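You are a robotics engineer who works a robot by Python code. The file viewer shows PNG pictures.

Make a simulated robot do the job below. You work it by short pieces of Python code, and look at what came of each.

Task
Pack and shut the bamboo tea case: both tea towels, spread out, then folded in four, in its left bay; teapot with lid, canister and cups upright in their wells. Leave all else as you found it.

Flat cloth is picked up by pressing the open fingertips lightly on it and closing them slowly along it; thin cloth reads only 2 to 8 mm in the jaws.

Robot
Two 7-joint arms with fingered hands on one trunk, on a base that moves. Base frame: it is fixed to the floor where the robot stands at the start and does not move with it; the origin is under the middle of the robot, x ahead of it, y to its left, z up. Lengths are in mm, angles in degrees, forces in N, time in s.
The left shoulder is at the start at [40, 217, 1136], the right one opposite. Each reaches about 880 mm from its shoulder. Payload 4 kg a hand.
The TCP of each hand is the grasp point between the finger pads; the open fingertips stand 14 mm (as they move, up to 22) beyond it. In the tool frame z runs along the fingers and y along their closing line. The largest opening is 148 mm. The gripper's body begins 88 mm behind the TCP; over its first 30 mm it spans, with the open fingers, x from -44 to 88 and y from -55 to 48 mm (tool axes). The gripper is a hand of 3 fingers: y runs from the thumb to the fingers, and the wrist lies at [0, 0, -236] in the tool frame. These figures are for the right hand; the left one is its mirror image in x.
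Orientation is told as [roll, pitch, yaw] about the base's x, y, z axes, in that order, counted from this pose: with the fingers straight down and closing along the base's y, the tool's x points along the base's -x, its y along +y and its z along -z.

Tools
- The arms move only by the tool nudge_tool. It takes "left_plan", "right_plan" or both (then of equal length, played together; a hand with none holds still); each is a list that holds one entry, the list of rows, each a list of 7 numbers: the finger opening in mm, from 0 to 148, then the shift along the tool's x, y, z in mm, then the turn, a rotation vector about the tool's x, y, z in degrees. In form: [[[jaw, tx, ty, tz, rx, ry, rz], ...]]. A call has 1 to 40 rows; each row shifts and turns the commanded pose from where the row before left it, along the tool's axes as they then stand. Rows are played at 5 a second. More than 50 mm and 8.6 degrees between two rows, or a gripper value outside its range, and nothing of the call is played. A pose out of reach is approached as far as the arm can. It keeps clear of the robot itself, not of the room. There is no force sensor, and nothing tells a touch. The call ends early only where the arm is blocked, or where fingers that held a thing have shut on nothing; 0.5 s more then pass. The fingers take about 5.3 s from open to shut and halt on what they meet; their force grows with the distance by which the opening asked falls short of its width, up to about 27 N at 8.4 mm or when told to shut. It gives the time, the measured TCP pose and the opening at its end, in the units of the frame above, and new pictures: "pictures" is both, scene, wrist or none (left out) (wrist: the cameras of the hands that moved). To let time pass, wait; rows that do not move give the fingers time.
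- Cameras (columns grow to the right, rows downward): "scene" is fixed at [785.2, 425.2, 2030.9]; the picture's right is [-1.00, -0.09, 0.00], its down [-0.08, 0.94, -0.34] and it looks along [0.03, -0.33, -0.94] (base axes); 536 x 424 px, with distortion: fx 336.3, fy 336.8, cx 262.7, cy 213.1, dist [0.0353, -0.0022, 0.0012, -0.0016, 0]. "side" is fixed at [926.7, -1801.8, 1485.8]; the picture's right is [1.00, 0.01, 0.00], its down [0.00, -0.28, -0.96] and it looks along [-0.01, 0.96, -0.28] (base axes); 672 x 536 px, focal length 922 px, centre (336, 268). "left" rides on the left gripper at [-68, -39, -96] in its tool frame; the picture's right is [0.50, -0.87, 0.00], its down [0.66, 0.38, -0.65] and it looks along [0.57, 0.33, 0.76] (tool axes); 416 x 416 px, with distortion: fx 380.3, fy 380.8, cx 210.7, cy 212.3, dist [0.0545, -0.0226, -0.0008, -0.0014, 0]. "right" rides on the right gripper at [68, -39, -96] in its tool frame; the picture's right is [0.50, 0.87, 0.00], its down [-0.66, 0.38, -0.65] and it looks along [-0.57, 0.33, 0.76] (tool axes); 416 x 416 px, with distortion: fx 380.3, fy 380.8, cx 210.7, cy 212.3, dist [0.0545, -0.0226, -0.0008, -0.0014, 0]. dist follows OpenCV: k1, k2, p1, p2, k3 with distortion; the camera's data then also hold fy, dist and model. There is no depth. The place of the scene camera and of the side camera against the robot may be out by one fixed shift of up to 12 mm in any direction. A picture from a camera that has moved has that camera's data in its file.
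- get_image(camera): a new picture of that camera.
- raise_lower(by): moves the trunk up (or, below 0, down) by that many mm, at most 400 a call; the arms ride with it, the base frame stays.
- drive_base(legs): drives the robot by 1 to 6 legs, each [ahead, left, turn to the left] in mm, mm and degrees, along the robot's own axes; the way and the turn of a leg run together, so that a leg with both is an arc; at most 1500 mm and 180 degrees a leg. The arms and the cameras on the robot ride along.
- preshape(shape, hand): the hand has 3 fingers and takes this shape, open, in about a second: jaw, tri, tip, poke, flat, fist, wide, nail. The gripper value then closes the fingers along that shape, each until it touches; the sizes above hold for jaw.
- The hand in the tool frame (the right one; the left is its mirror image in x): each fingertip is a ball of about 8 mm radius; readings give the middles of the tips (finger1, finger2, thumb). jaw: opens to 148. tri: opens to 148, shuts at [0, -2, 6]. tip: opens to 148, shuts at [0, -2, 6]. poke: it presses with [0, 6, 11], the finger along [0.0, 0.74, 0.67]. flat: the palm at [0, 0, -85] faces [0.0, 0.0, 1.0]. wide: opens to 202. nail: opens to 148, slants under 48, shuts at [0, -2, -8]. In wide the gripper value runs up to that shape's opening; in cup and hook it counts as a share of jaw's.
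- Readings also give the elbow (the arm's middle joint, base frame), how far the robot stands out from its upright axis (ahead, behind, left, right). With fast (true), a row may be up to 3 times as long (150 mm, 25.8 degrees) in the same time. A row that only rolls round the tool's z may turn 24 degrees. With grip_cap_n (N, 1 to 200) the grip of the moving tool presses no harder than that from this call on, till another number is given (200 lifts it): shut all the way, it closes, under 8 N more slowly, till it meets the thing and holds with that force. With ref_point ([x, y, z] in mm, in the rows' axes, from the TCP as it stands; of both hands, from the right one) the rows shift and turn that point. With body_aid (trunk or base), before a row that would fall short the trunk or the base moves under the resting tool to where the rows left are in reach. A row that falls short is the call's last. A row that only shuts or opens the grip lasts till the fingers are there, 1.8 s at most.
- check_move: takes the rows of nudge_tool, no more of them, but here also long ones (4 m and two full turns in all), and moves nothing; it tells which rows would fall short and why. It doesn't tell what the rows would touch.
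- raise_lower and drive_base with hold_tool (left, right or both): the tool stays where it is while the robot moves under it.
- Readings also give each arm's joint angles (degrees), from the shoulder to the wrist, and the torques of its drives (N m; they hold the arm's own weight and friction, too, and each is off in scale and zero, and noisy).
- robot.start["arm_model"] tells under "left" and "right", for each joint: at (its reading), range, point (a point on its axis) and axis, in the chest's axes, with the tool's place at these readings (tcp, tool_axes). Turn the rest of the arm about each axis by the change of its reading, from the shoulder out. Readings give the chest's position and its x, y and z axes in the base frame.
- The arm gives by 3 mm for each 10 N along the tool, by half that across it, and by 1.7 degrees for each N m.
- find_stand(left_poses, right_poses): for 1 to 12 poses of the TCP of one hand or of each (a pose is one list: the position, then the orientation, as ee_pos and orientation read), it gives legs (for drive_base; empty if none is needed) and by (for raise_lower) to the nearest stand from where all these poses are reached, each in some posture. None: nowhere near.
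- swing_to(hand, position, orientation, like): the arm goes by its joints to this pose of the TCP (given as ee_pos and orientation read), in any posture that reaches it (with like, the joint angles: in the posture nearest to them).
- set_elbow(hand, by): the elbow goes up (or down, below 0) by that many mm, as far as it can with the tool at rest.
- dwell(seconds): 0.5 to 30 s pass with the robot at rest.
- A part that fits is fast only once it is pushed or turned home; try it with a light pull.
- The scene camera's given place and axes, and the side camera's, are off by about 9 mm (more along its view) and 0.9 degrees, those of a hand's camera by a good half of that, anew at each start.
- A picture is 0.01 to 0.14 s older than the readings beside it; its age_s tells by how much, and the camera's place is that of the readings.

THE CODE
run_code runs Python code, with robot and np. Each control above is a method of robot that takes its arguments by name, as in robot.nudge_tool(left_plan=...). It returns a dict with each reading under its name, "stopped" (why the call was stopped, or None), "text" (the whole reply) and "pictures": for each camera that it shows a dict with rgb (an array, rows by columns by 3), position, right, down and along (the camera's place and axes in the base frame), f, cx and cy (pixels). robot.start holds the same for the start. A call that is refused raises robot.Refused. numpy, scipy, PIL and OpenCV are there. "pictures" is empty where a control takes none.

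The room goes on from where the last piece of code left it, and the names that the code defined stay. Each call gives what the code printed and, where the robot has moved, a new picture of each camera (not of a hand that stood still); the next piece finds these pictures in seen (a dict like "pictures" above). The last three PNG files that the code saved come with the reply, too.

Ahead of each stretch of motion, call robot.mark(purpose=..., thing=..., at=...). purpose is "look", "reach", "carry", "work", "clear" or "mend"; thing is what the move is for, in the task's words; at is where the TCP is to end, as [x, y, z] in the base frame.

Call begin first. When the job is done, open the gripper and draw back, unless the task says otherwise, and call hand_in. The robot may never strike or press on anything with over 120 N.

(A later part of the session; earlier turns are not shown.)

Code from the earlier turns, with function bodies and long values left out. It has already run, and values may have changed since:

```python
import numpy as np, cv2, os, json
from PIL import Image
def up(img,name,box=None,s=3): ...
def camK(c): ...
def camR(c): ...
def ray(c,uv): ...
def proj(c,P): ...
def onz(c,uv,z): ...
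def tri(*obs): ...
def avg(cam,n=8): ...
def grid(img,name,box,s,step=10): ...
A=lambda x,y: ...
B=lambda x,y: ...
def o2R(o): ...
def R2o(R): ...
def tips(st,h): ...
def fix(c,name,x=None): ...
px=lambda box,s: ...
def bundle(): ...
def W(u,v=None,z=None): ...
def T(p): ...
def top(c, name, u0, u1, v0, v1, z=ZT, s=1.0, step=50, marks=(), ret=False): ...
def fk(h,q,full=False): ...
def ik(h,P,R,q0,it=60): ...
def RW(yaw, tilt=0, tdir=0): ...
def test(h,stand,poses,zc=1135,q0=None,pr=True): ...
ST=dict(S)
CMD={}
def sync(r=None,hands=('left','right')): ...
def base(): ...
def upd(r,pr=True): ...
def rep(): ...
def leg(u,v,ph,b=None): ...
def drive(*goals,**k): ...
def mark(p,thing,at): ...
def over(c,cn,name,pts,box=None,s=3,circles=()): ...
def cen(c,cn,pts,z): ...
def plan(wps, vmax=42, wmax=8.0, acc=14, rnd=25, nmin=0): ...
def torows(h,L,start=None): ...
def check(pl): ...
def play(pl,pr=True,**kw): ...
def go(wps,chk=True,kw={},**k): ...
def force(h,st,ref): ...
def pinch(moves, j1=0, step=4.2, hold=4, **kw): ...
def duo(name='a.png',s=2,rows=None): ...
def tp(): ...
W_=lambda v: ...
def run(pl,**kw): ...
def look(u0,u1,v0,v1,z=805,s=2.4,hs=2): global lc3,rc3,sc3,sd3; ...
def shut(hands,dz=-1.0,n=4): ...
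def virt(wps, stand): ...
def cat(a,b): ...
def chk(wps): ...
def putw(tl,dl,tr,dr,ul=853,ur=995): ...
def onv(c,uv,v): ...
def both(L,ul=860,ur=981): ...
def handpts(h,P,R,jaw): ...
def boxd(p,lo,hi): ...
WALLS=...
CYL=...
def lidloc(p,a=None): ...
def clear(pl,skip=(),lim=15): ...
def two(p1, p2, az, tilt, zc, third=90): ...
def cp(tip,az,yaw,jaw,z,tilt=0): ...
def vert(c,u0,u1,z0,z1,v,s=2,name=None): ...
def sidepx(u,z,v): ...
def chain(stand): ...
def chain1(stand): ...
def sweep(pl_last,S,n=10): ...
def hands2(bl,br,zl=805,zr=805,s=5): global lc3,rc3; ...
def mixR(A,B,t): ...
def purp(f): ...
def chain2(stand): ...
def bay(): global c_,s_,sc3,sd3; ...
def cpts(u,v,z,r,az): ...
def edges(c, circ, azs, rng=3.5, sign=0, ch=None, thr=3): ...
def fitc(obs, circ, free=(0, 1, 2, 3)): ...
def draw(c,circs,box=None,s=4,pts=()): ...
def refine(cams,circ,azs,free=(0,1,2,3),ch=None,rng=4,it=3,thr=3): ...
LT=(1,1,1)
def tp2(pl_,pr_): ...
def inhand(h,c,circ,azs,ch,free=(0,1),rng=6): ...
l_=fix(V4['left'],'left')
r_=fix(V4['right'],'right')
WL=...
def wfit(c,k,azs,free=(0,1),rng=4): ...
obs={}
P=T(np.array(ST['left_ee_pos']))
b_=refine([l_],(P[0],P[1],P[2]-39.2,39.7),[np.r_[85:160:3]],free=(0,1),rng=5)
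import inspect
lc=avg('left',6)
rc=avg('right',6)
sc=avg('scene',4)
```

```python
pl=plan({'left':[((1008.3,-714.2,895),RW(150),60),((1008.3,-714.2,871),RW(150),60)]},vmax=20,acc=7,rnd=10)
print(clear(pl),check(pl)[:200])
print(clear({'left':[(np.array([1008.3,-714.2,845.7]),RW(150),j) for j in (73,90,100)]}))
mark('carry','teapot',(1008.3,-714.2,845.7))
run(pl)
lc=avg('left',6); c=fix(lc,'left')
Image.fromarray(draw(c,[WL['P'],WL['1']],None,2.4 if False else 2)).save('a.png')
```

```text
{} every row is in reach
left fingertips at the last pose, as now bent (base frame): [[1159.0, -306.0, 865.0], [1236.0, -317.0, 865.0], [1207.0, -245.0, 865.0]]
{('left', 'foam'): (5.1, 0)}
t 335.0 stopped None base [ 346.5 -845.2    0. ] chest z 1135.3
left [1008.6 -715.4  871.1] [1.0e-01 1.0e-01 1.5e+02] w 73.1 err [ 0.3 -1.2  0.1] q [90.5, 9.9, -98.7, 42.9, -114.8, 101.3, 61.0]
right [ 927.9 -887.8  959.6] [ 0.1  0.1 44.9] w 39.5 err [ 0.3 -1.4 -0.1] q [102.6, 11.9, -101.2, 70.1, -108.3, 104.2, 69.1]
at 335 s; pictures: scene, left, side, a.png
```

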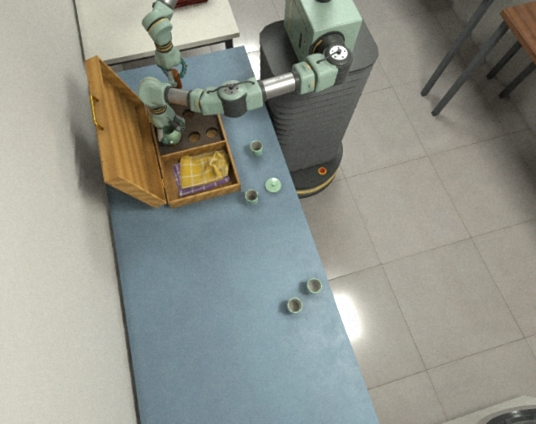

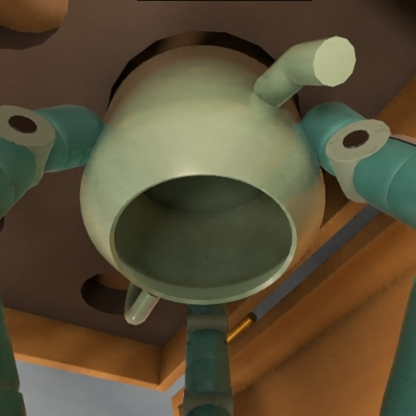

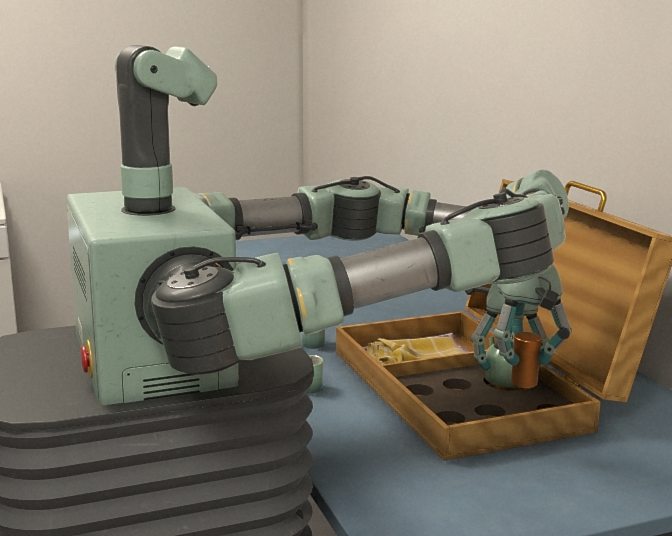

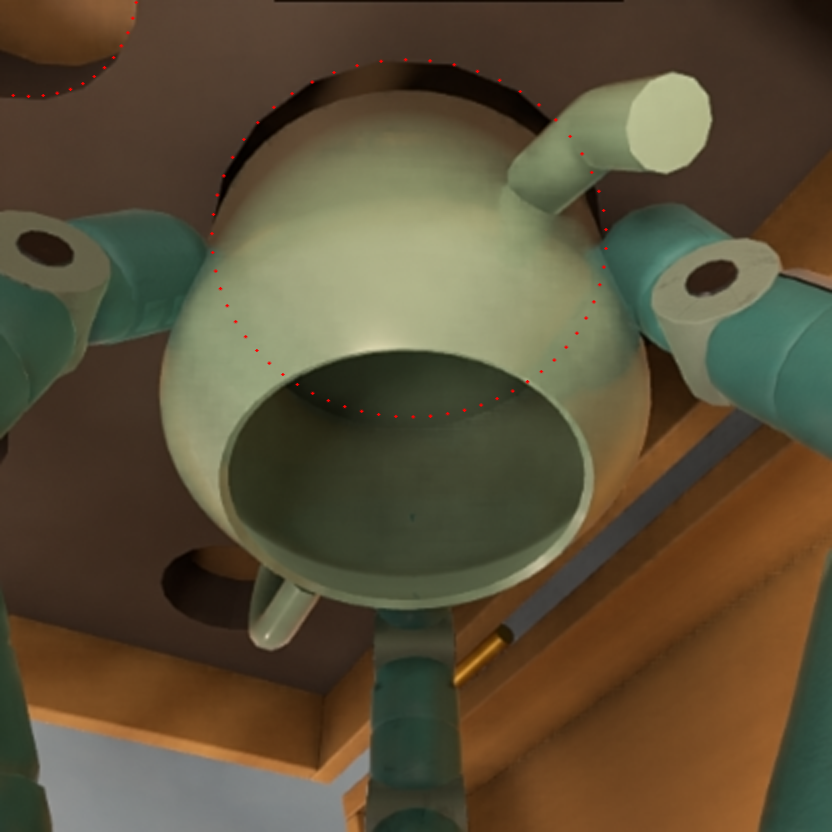

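```python
azs=np.r_[np.arange(48,66,2.),np.arange(96,186,2.)]
for free in ((0,1),(0,1,3),(0,1,2)):
    ci,e,n,ob=wfit(c,'P',azs,free=free); print(free,ci,e,n)
P=T(np.array(ST['left_ee_pos'])); print(P)
bot=(P[0]-.3,P[1]-.7,P[2]-39.2,40)
Image.fromarray(draw(c,[WL['P'],bot,(bot[0],bot[1],bot[2]+20,40),(bot[0],bot[1],bot[2]+45,40)],(70,10,340,230),4,[ob[0][1]])).save('a.png')
```

```text
(0, 1) [1008.11 -715.12  826.6    41.35] 0.4 52
(0, 1, 3) [1007.63 -714.62  826.6    40.72] 0.38 51
(0, 1, 2) [1008.24 -715.73  824.39   41.35] 0.36 51
[1008.61070332 -715.37414627  871.1       ]
at 335 s; pictures: a.png
```

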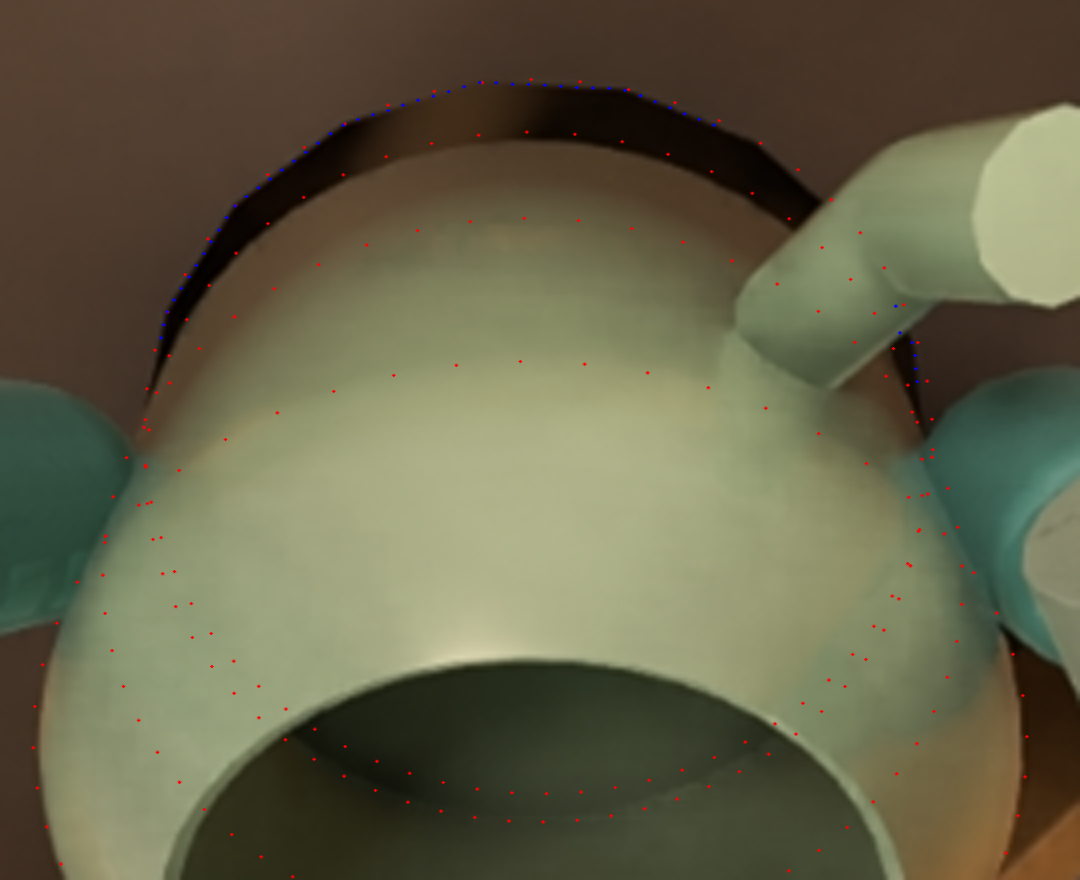

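```python
ref=dict(ST)
pl={'left':[(np.array(p,float),RW(150),60) for p in ((1007.9,-713.1,870),(1007.9,-713.1,868),(1007.9,-713.1,865.5),(1007.9,-713.1,863),(1007.9,-713.1,860))]}
run(pl); print(force('left',ST,ref))
lc=avg('left',6); c=fix(lc,'left'); P=T(np.array(ST['left_ee_pos'])); bot=(P[0]-.3,P[1]-.7,P[2]-39.2,40)
Image.fromarray(draw(c,[WL['P'],(P[0]-.3,P[1],P[2]+20.5,26.4)],(50,10,360,320),3)).save('a.png')
```

```text
t 337.2 stopped None base [ 346.5 -845.2    0. ] chest z 1135.3
left [1006.9 -713.4  860.7] [1.0e-01 1.0e-01 1.5e+02] w 73.1 err [-1.  -0.3  0.7] q [89.5, 10.4, -98.6, 43.9, -115.1, 100.2, 62.1]
right [ 927.8 -887.8  959.6] [ 0.1  0.1 44.9] w 39.5 err [ 0.2 -1.4 -0.1] q [102.6, 11.9, -101.2, 70.1, -108.3, 104.2, 69.1]
[ 1.5  0.4 -1.6]
at 337 s; pictures: scene, left, side, a.png
```

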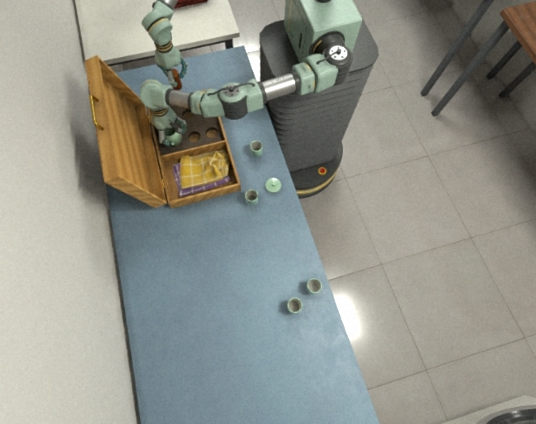

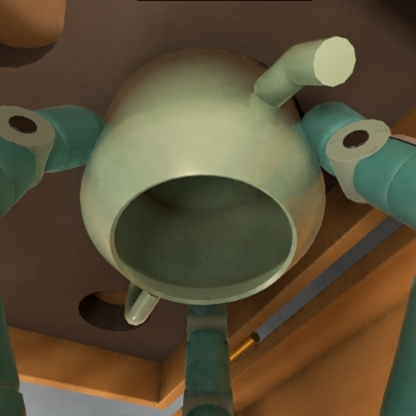

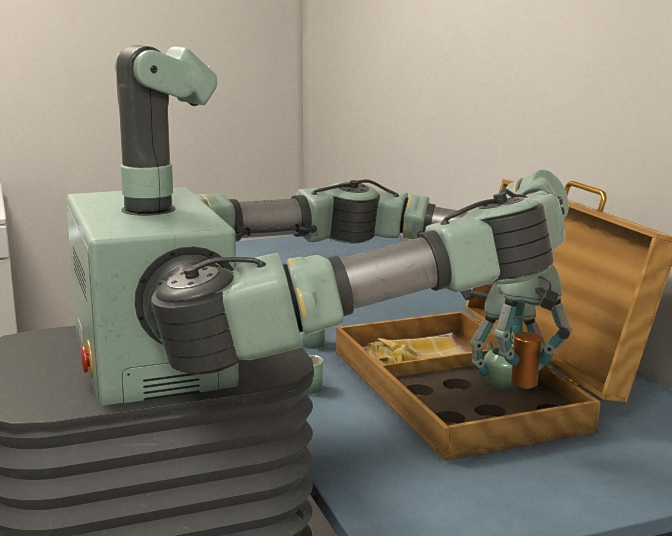

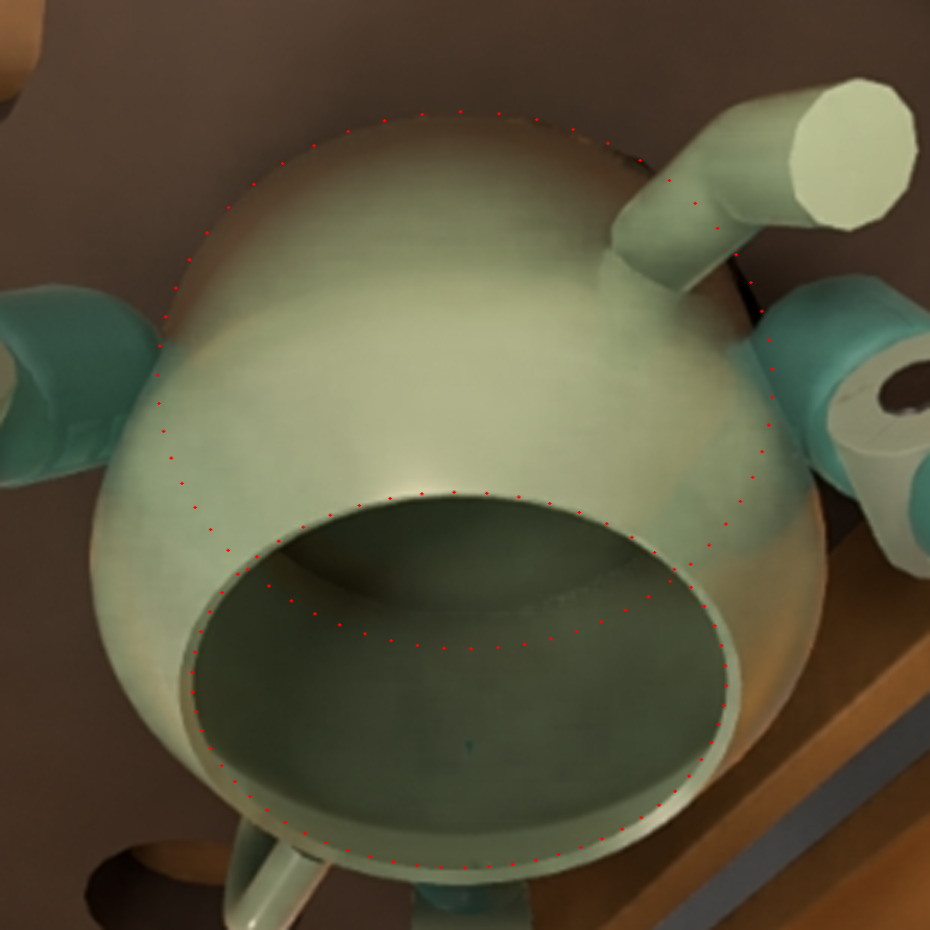

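```python
pl={'left':[(np.array(p,float),RW(150),60) for p in ((1008.7,-713.7,857),(1008.7,-713.7,853),(1008.7,-713.7,849.5),(1008.7,-713.7,847),(1008.7,-713.7,845),(1008.7,-713.7,844.2))]}
run(pl); print(force('left',ST,ref))
lc=avg('left',6); c=fix(lc,'left'); P=T(np.array(ST['left_ee_pos']))
print(inhand('left',c,(P[0]-.3,P[1],P[2]+20.5,26.4),np.arange(0,360,6.),LT,free=(0,1,2),rng=3))
Image.fromarray(draw(c,[WL['P'],(P[0]-.3,P[1],P[2]+20.5,26.4)],(50,10,360,320),3)).save('a.png')
```

```text
t 338.7 stopped None base [ 346.5 -845.2    0. ] chest z 1135.3
left [1007.7 -714.4  847.2] [1.0e-01 2.0e-01 1.5e+02] w 73.1 err [-1.  -0.7  3. ] q [88.1, 9.8, -98.5, 42.3, -115.1, 98.8, 61.9]
right [ 927.5 -888.   959.9] [ 0.1  0.1 44.9] w 39.5 err [-0.1 -1.6  0.2] q [102.6, 11.8, -101.2, 70.0, -108.3, 104.2, 69.0]
[0.6 1.  3.6]
(array([1007.45, -714.42,  868.13,   26.4 ]), array([-0.27, -0.05, 20.93]), 0.19, 59)
at 339 s; pictures: scene, left, side, a.png
```

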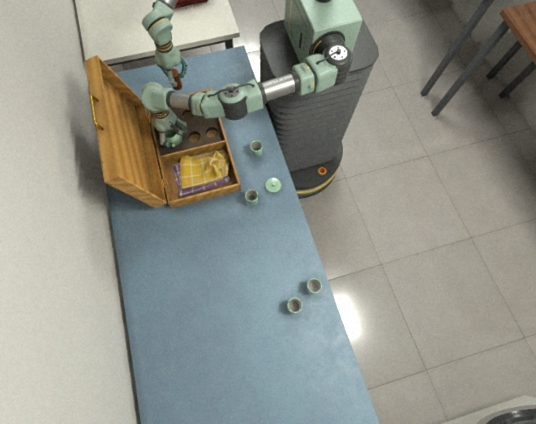

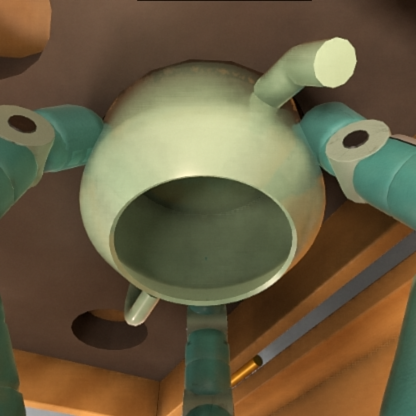

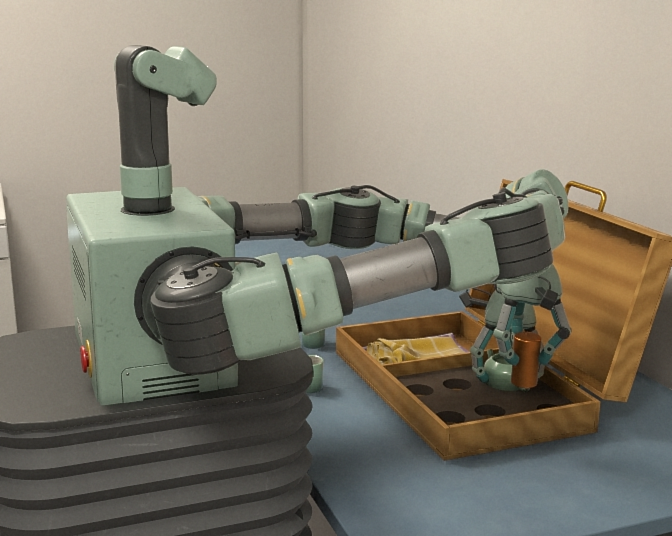

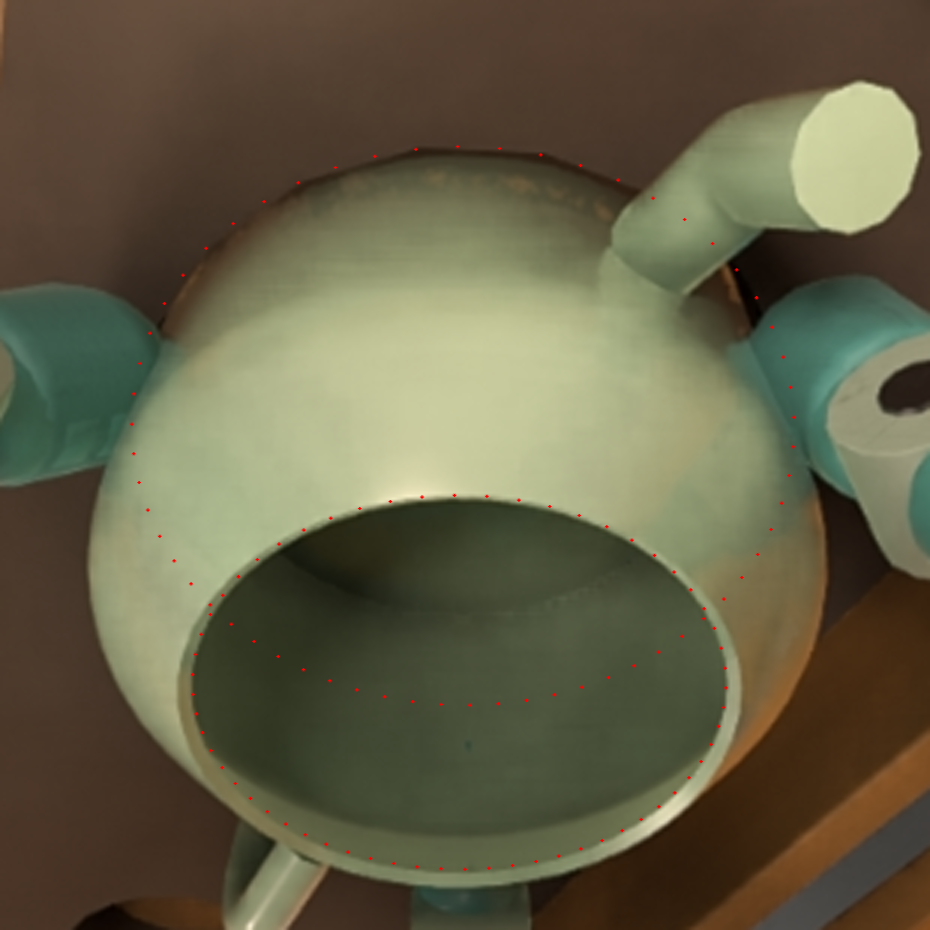

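```python
CYL['pot']=(1007.5,-714.5,40,868.5)
mark('clear','teapot',(1008,-714,905))
pl={'left':[(np.array((1008.5,-713.8,846.),float),RW(150),j) for j in (80,92,92,92)]}
run(pl)
pl=plan({'left':[((1008,-714,915),RW(150),92),((880,-600,945),RW(150),70)]},vmax=40,acc=12,rnd=18)
print(clear(pl,lim=10))
mark('reach','teapot lid',(667.3,-403.1,826))
run(pl)
lc=avg('left',6); c=fix(lc,'left'); up(lc['rgb'],'a.png',None,2.4)
```

```text
t 340.3 stopped None base [ 346.5 -845.2    0. ] chest z 1135.3
left [1007.1 -714.3  846.6] [1.0e-01 1.0e-01 1.5e+02] w 90.6 err [-1.4 -0.5  0.6] q [88.1, 9.9, -98.5, 42.8, -115.1, 98.8, 62.1]
right [ 927.8 -887.9  959.7] [ 0.1  0.1 44.9] w 39.5 err [ 0.2 -1.5  0. ] q [102.6, 11.9, -101.2, 70.1, -108.3, 104.2, 69.1]
{('left', 'pot'): (5.1, 0)}
t 343.5 stopped None base [ 346.5 -845.2    0. ] chest z 1135.3
left [ 878.1 -600.4  944.8] [ 1.0e-01 -1.0e-01  1.5e+02] w 70.3 err [-1.9 -0.4 -0.2] q [101.0, 41.7, -98.4, 93.6, -116.2, 107.2, 76.8]
right [ 927.8 -887.   959.7] [ 0.1  0.1 44.9] w 39.5 err [ 0.2 -0.6  0. ] q [102.6, 11.8, -101.2, 69.9, -108.3, 104.2, 69.0]
at 344 s; pictures: scene, left, side, a.png
```

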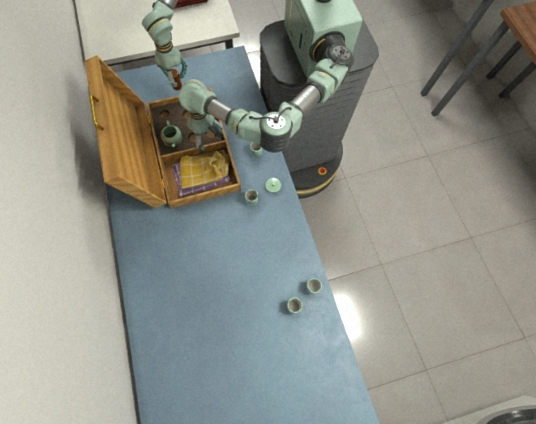

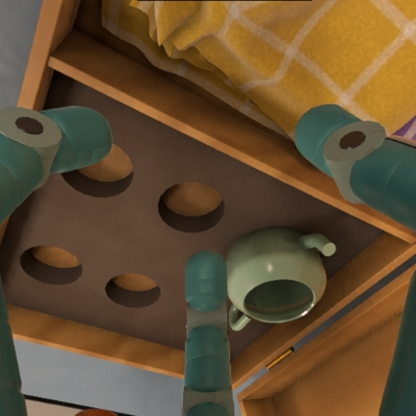

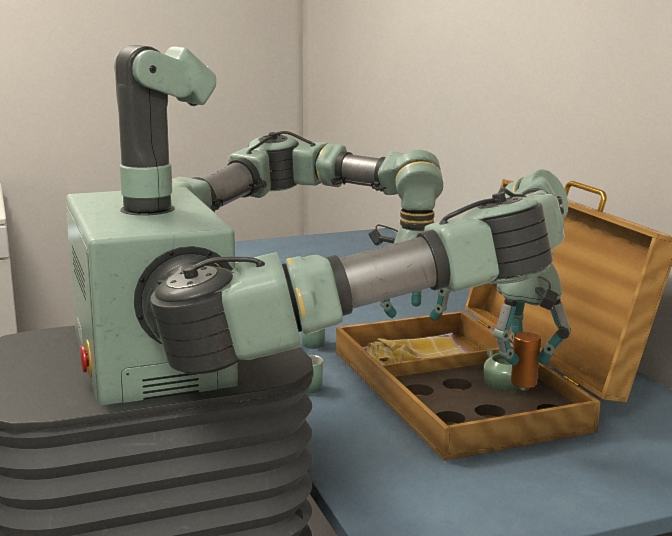

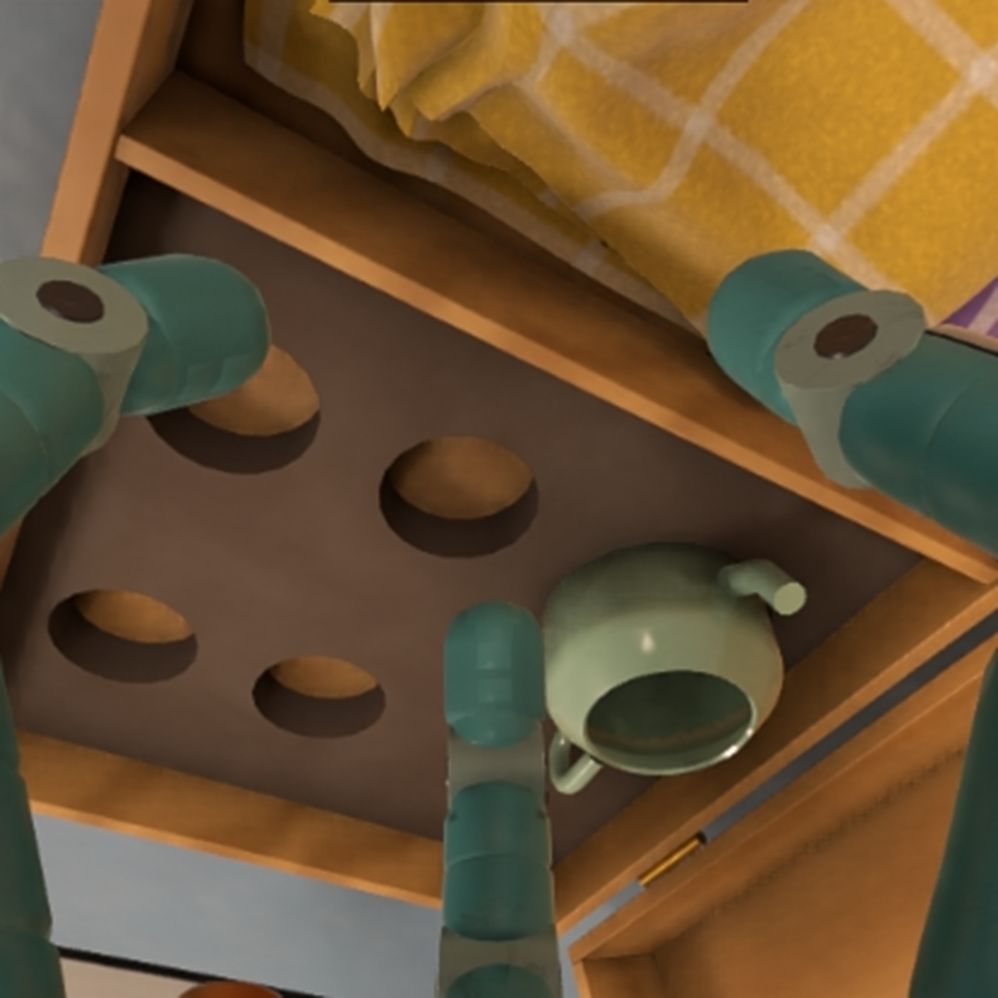

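```python
cw1=c
for k,az in (('1',np.arange(0,360,6.)),('2',np.r_[np.arange(-120,50,6.)]),('3',np.arange(0,360,6.)),('4',np.arange(0,360,6.))):
    print(k,wfit(c,k,az)[:3],wfit(c,k,az,free=(0,1,3))[:3])
print(refine([c],(1007.5,-714.5,868.1,26.4),[np.arange(0,360,8.)],free=(0,1),ch=LT,rng=2.5)[:3])
sc=avg('scene',10); sd=avg('side',8)
Image.fromarray(top(fix(sc,'scene'),None,790,1090,-650,-400,z=825,s=3.5,step=20)).save('a.png')
up(sd['rgb'],'b.png',(330,300,510,400),6)
```

```text
1 (array([ 918.63, -696.04,  826.6 ,   25.25]), 0.29, 60) (array([ 918.58, -696.02,  826.6 ,   25.03]), 0.11, 60)
2 (array([ 844.92, -696.1 ,  826.6 ,   25.25]), 0.1, 28) (array([ 844.89, -696.11,  826.6 ,   25.26]), 0.09, 28)
3 (array([ 918.41, -810.75,  826.6 ,   25.25]), 0.1, 60) (array([ 918.42, -810.73,  826.6 ,   25.09]), 0.1, 60)
4 (array([ 844.76, -811.24,  826.6 ,   25.25]), 0.15, 60) (array([ 844.75, -811.24,  826.6 ,   25.13]), 0.1, 60)
(array([1005.49, -714.13,  868.1 ,   26.4 ]), 0.2, 45)
at 344 s; pictures: a.png, b.png
```

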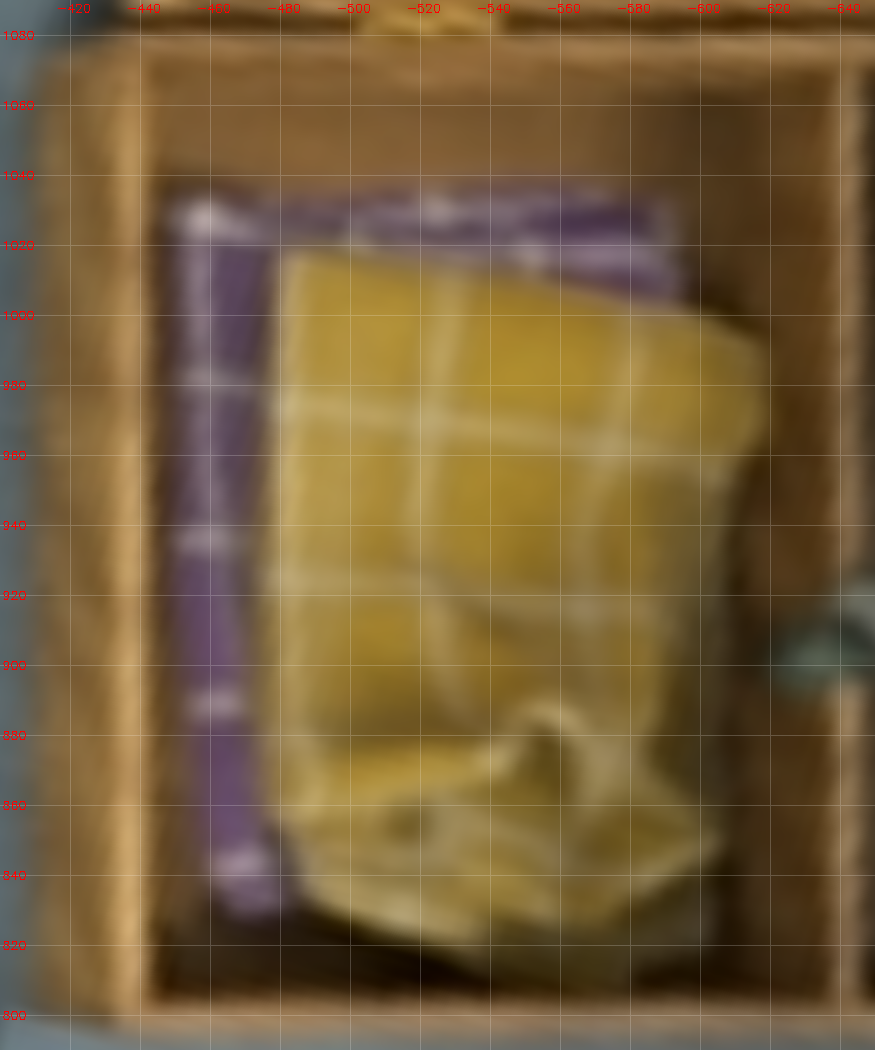

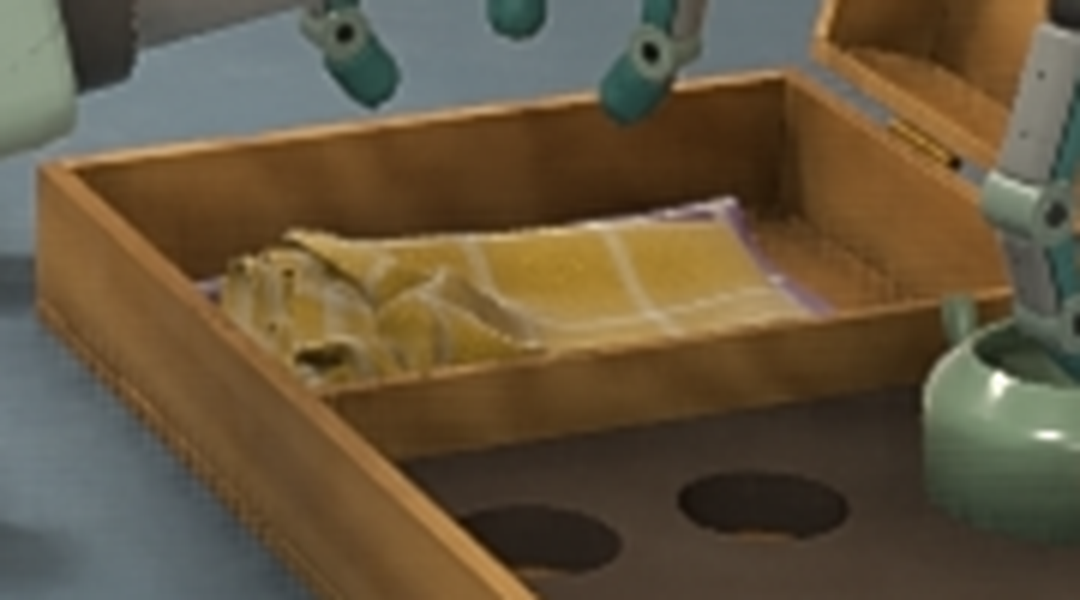

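```python
WL['1']=(918.6,-696.0,826.6,25.1); WL['2']=(844.8,-696.1,826.6,25.1); WL['3']=(918.5,-810.6,826.6,25.1); WL['4']=(844.6,-810.8,826.6,25.1)
pl=plan({'left':[((815,-500,930),RW(150),60)]},vmax=40,acc=14)
run(pl)
lc=avg('left',6); c=fix(lc,'left'); cy1=c; up(lc['rgb'],'a.png',None,2.6)
```

```text
t 345.0 stopped None base [ 346.5 -845.2    0. ] chest z 1135.3
left [ 813.3 -500.2  930.1] [1.0e-01 0.0e+00 1.5e+02] w 59.1 err [-1.7 -0.2  0.1] q [102.1, 59.8, -100.6, 106.1, -118.3, 106.8, 71.5]
right [ 927.7 -887.1  959.7] [ 0.1  0.1 44.9] w 39.5 err [ 0.1 -0.7  0. ] q [102.5, 11.8, -101.2, 69.8, -108.3, 104.2, 68.8]
at 345 s; pictures: scene, left, side, a.png
```

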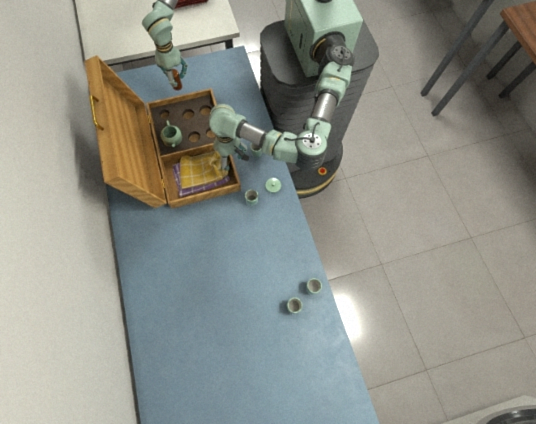

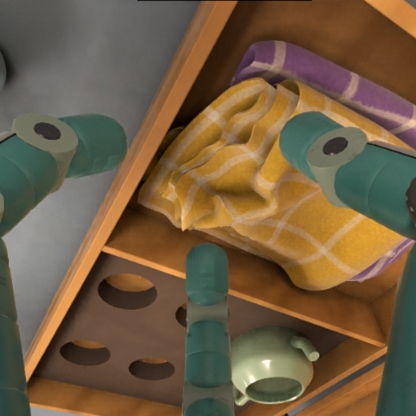

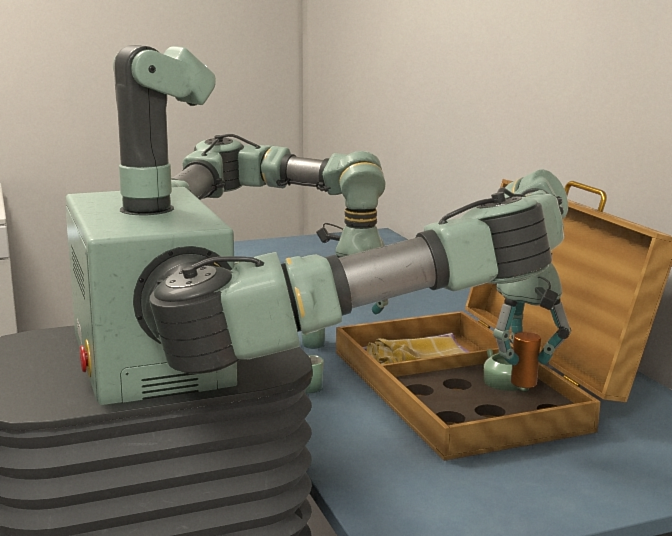

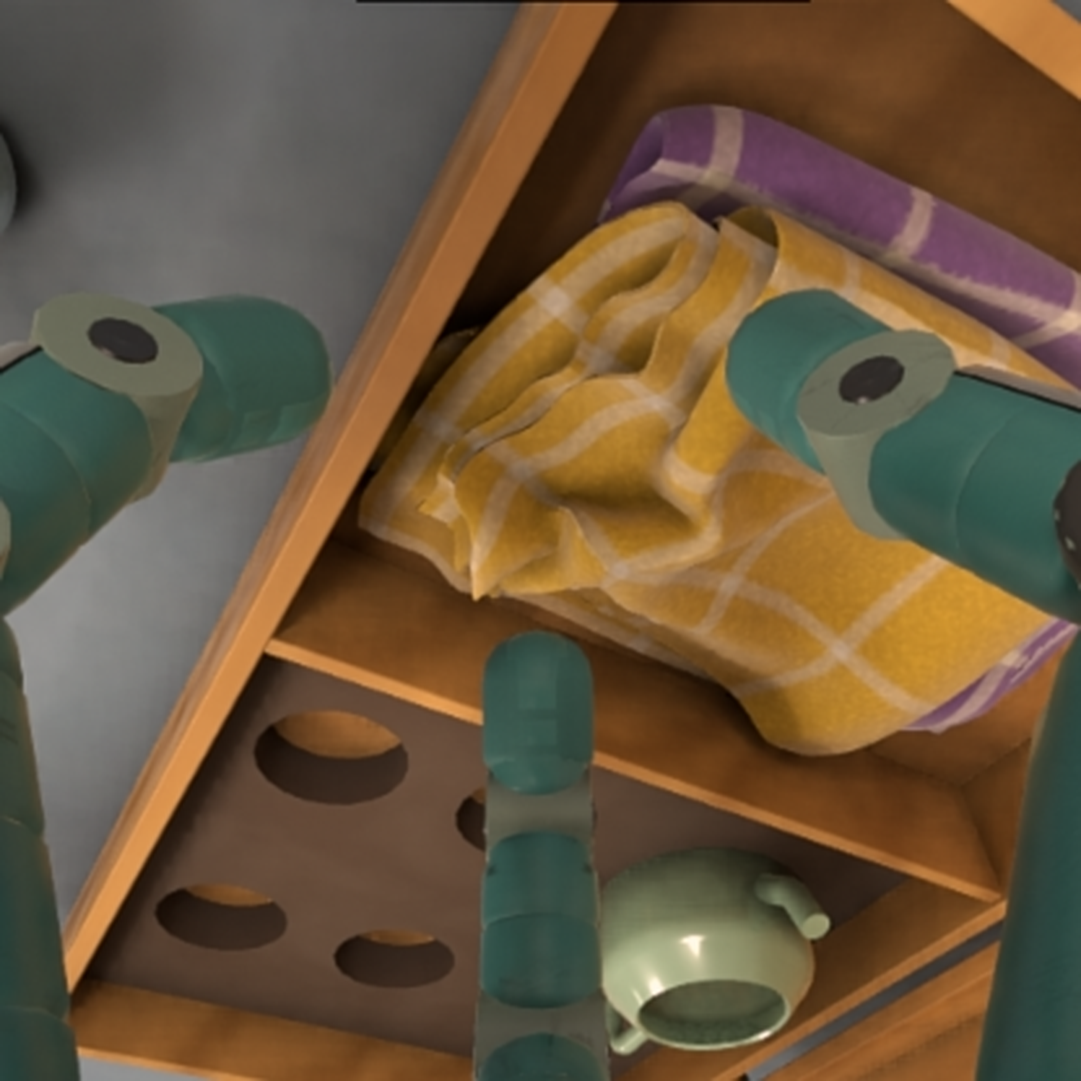

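```python
s1=fix(avg('scene',8),'scene'); s2=fix(avg('side',8),'side')
up(cy1['rgb'],'a.png',(120,60,340,260),5)
up(s2['rgb'],'b.png',(350,320,480,380),8)
up(cw1['rgb'],'c.png',(80,0,330,130),4)
```

```text
at 345 s; pictures: a.png, b.png, c.png
```

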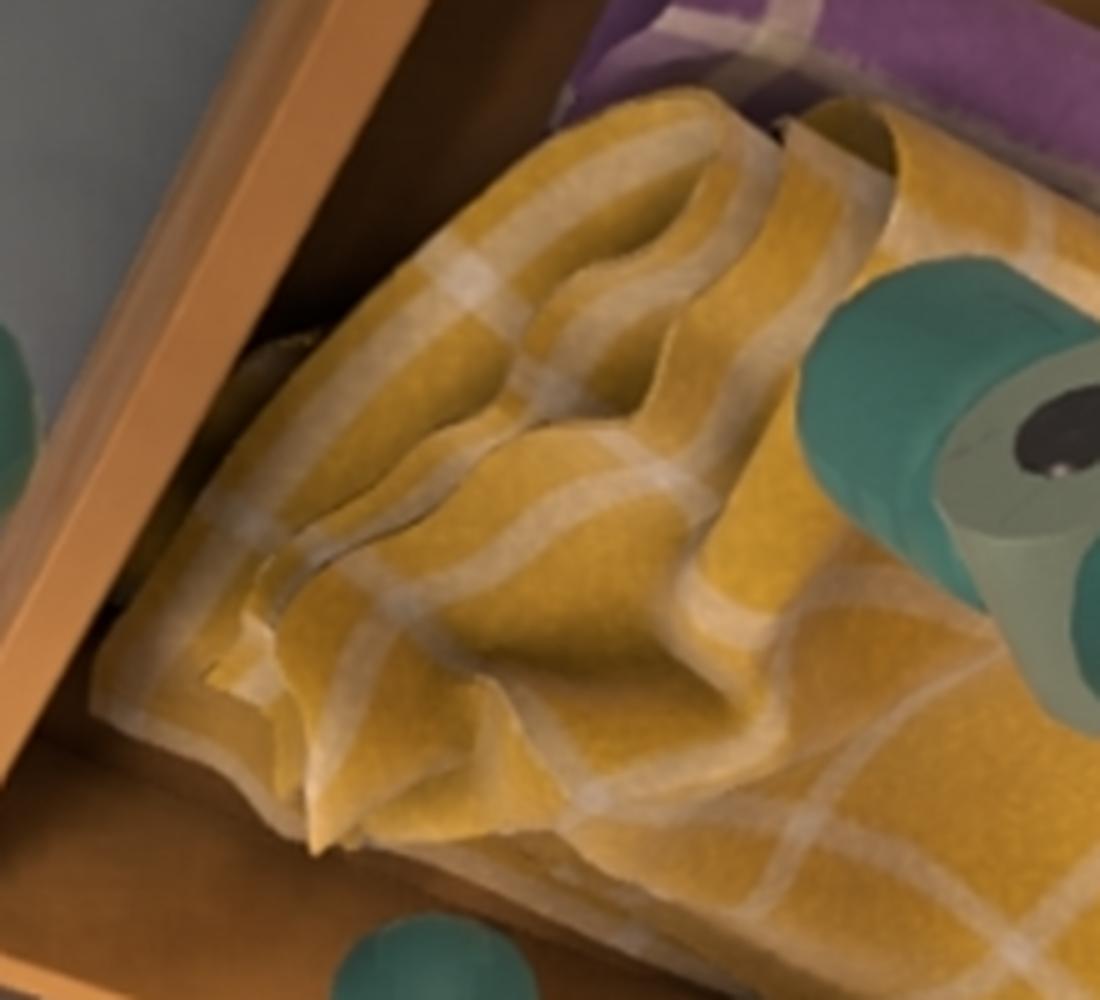

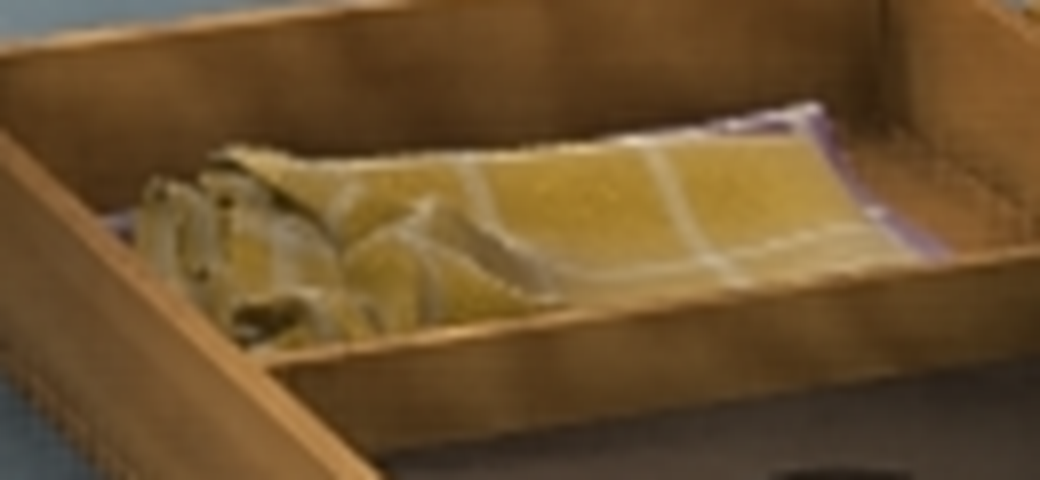

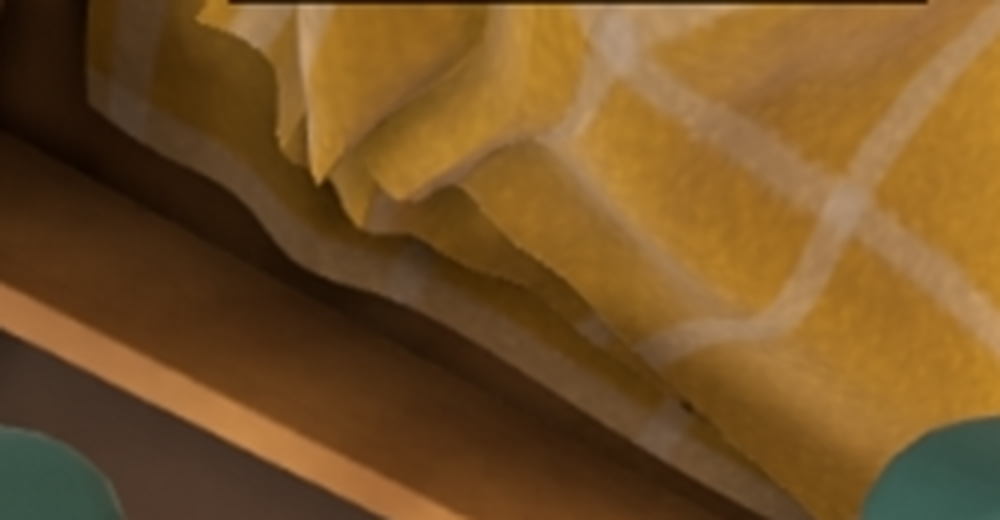

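```python
A=lambda x,y:(120+x/5-.4,60+y/5-.4); B=lambda x,y:(350+x/8-.44,320+y/8-.44); C_=lambda x,y:(80+x/4-.38,y/4-.38)
for nm,ob in {'top corner':((cy1,A(317,852)),(cw1,C_(318,183))),'bottom corner':((cy1,A(93,705)),(cw1,C_(90,105))),'2nd corner':((cy1,A(207,680)),(cw1,C_(198,20))),
  'cross1':((cy1,A(592,800)),(cw1,C_(612,50))),'cross2':((cy1,A(808,825)),(cw1,C_(842,203))),
  'peak':((cy1,A(750,700)),(s2,B(425,205))),'leftpeak':((cy1,A(865,105)),(s2,B(228,153)))}.items():
    p,e=tri(*ob); print(nm,T(p).round(1),e)
Image.fromarray(top(cy1,None,790,950,-640,-440,z=838,s=5,step=20)).save('a.png')
```

```text
top corner [ 849.1 -597.5  836.5] [array([-0.3,  0. ]), array([ 0.4, -0. ])]
bottom corner [ 817.9 -615.   804. ] [array([-0.5,  0.1]), array([ 0.6, -0.1])]
2nd corner [ 828.  -593.6  815. ] [array([-0.7,  0.1]), array([ 0.9, -0.1])]
cross1 [ 872.8 -563.7  845.4] [array([-0.4,  0. ]), array([ 0.5, -0. ])]
cross2 [ 914.7 -568.   824.2] [array([-0.5, -0. ]), array([ 0.7, -0. ])]
peak [ 884.  -540.8  845.4] [array([2.4, 2.8]), array([-1. ,  0.7])]
leftpeak [ 857.1 -476.3  837.3] [array([7.8, 9.6]), array([-3. ,  1.4])]
at 345 s; pictures: a.png
```

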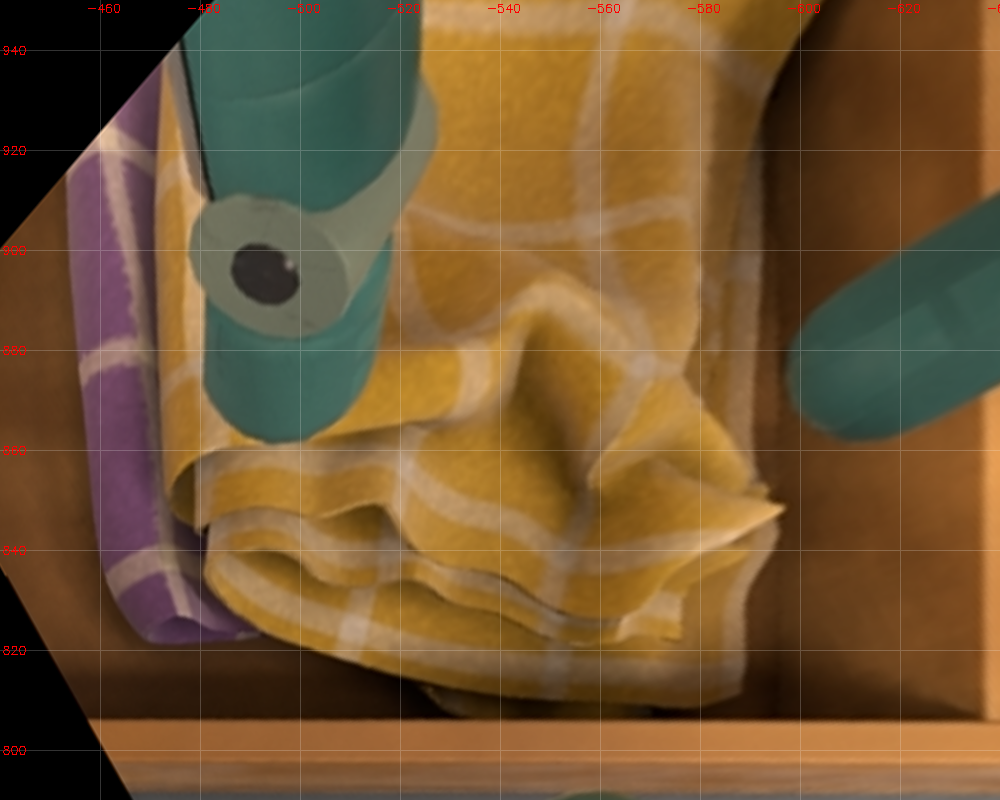

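```python
d=np.array([np.cos(np.radians(-8.3)),np.sin(np.radians(-8.3)),0])
c0=np.array([849.5,-535.5,0])+19*d+[1.5,0,0]; c1=c0-11*d
for yaw in (81.7,201.7):
    w={'left':[(c0+[0,0,875],RW(yaw),60),(c0+[0,0,835],RW(yaw),60),(c1+[0,0,835],RW(yaw),82),(c1+[0,0,890],RW(yaw),82)]}
    pl=plan(w,vmax=20,rnd=0); print(yaw,clear(pl),check(pl)[:120])
print(robot.start['arm_model']['left'] if False else [j['range'] for j in robot.start['arm_model']['left']['joints']] if 'joints' in robot.start['arm_model']['left'] else robot.start['arm_model']['left'].keys())
print(c0,c1)
```

```text
81.7 {('left', 'front'): (9.8, 14)} every row is in reach
left fingertips at the last pose, as now bent (base frame): [[970.0, -152.0, 884.0], [985.0, -216.
201.7 {('left', 'front'): (9.5, 11)} every row is in reach
left fingertips at the last pose, as now bent (base frame): [[985.0, -216.0, 884.0], [1033.0, -171
dict_keys(['at', 'range', 'point', 'axis', 'slides', 'tcp', 'tool_axes'])
[ 869.80098999 -538.24276782    0.        ] [ 858.91620631 -536.65484961    0.        ]
at 345 s; pictures: scene, side
```

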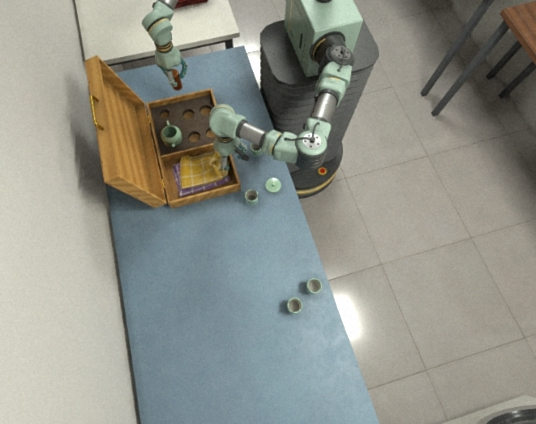

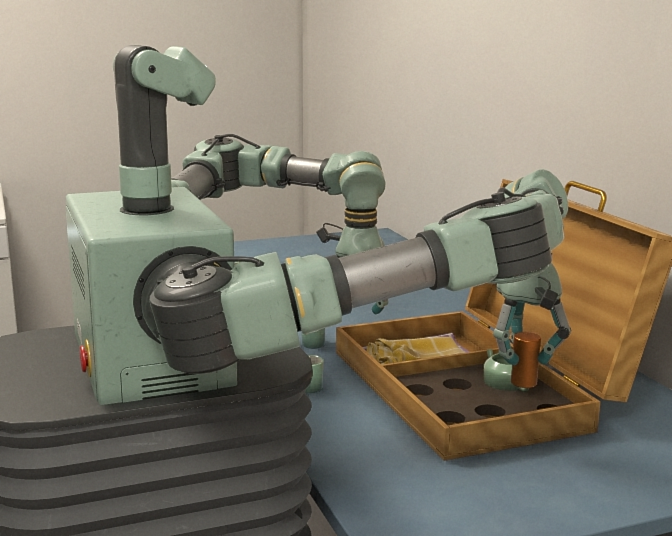

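```python
mark('work','yellow tea towel',(c0[0],c0[1],834))
Y=RW(201.7)
pl=plan({'left':[(c0+[0,0,880],Y,60),(c0+[0,0,833],Y,60)]},vmax=30,wmax=8,acc=8,rnd=12); print(clear(pl,lim=12))
run(pl)
lc=avg('left',4); up(lc['rgb'],'a.png',None,2.4)
```

```text
{}
t 347.6 stopped None base [ 346.5 -845.2    0. ] chest z 1135.3
left [ 868.3 -538.8  833.3] [ 1.000e-01  1.000e-01 -1.584e+02] w 59.1 err [-1.5 -0.5  0.3] q [84.0, 49.4, -92.5, 93.9, -125.4, 99.8, 125.5]
right [ 927.5 -887.2  959.9] [ 0.1  0.1 44.9] w 39.5 err [-0.1 -0.8  0.2] q [102.6, 11.8, -101.2, 69.9, -108.3, 104.2, 68.9]
at 348 s; pictures: scene, left, side, a.png
```

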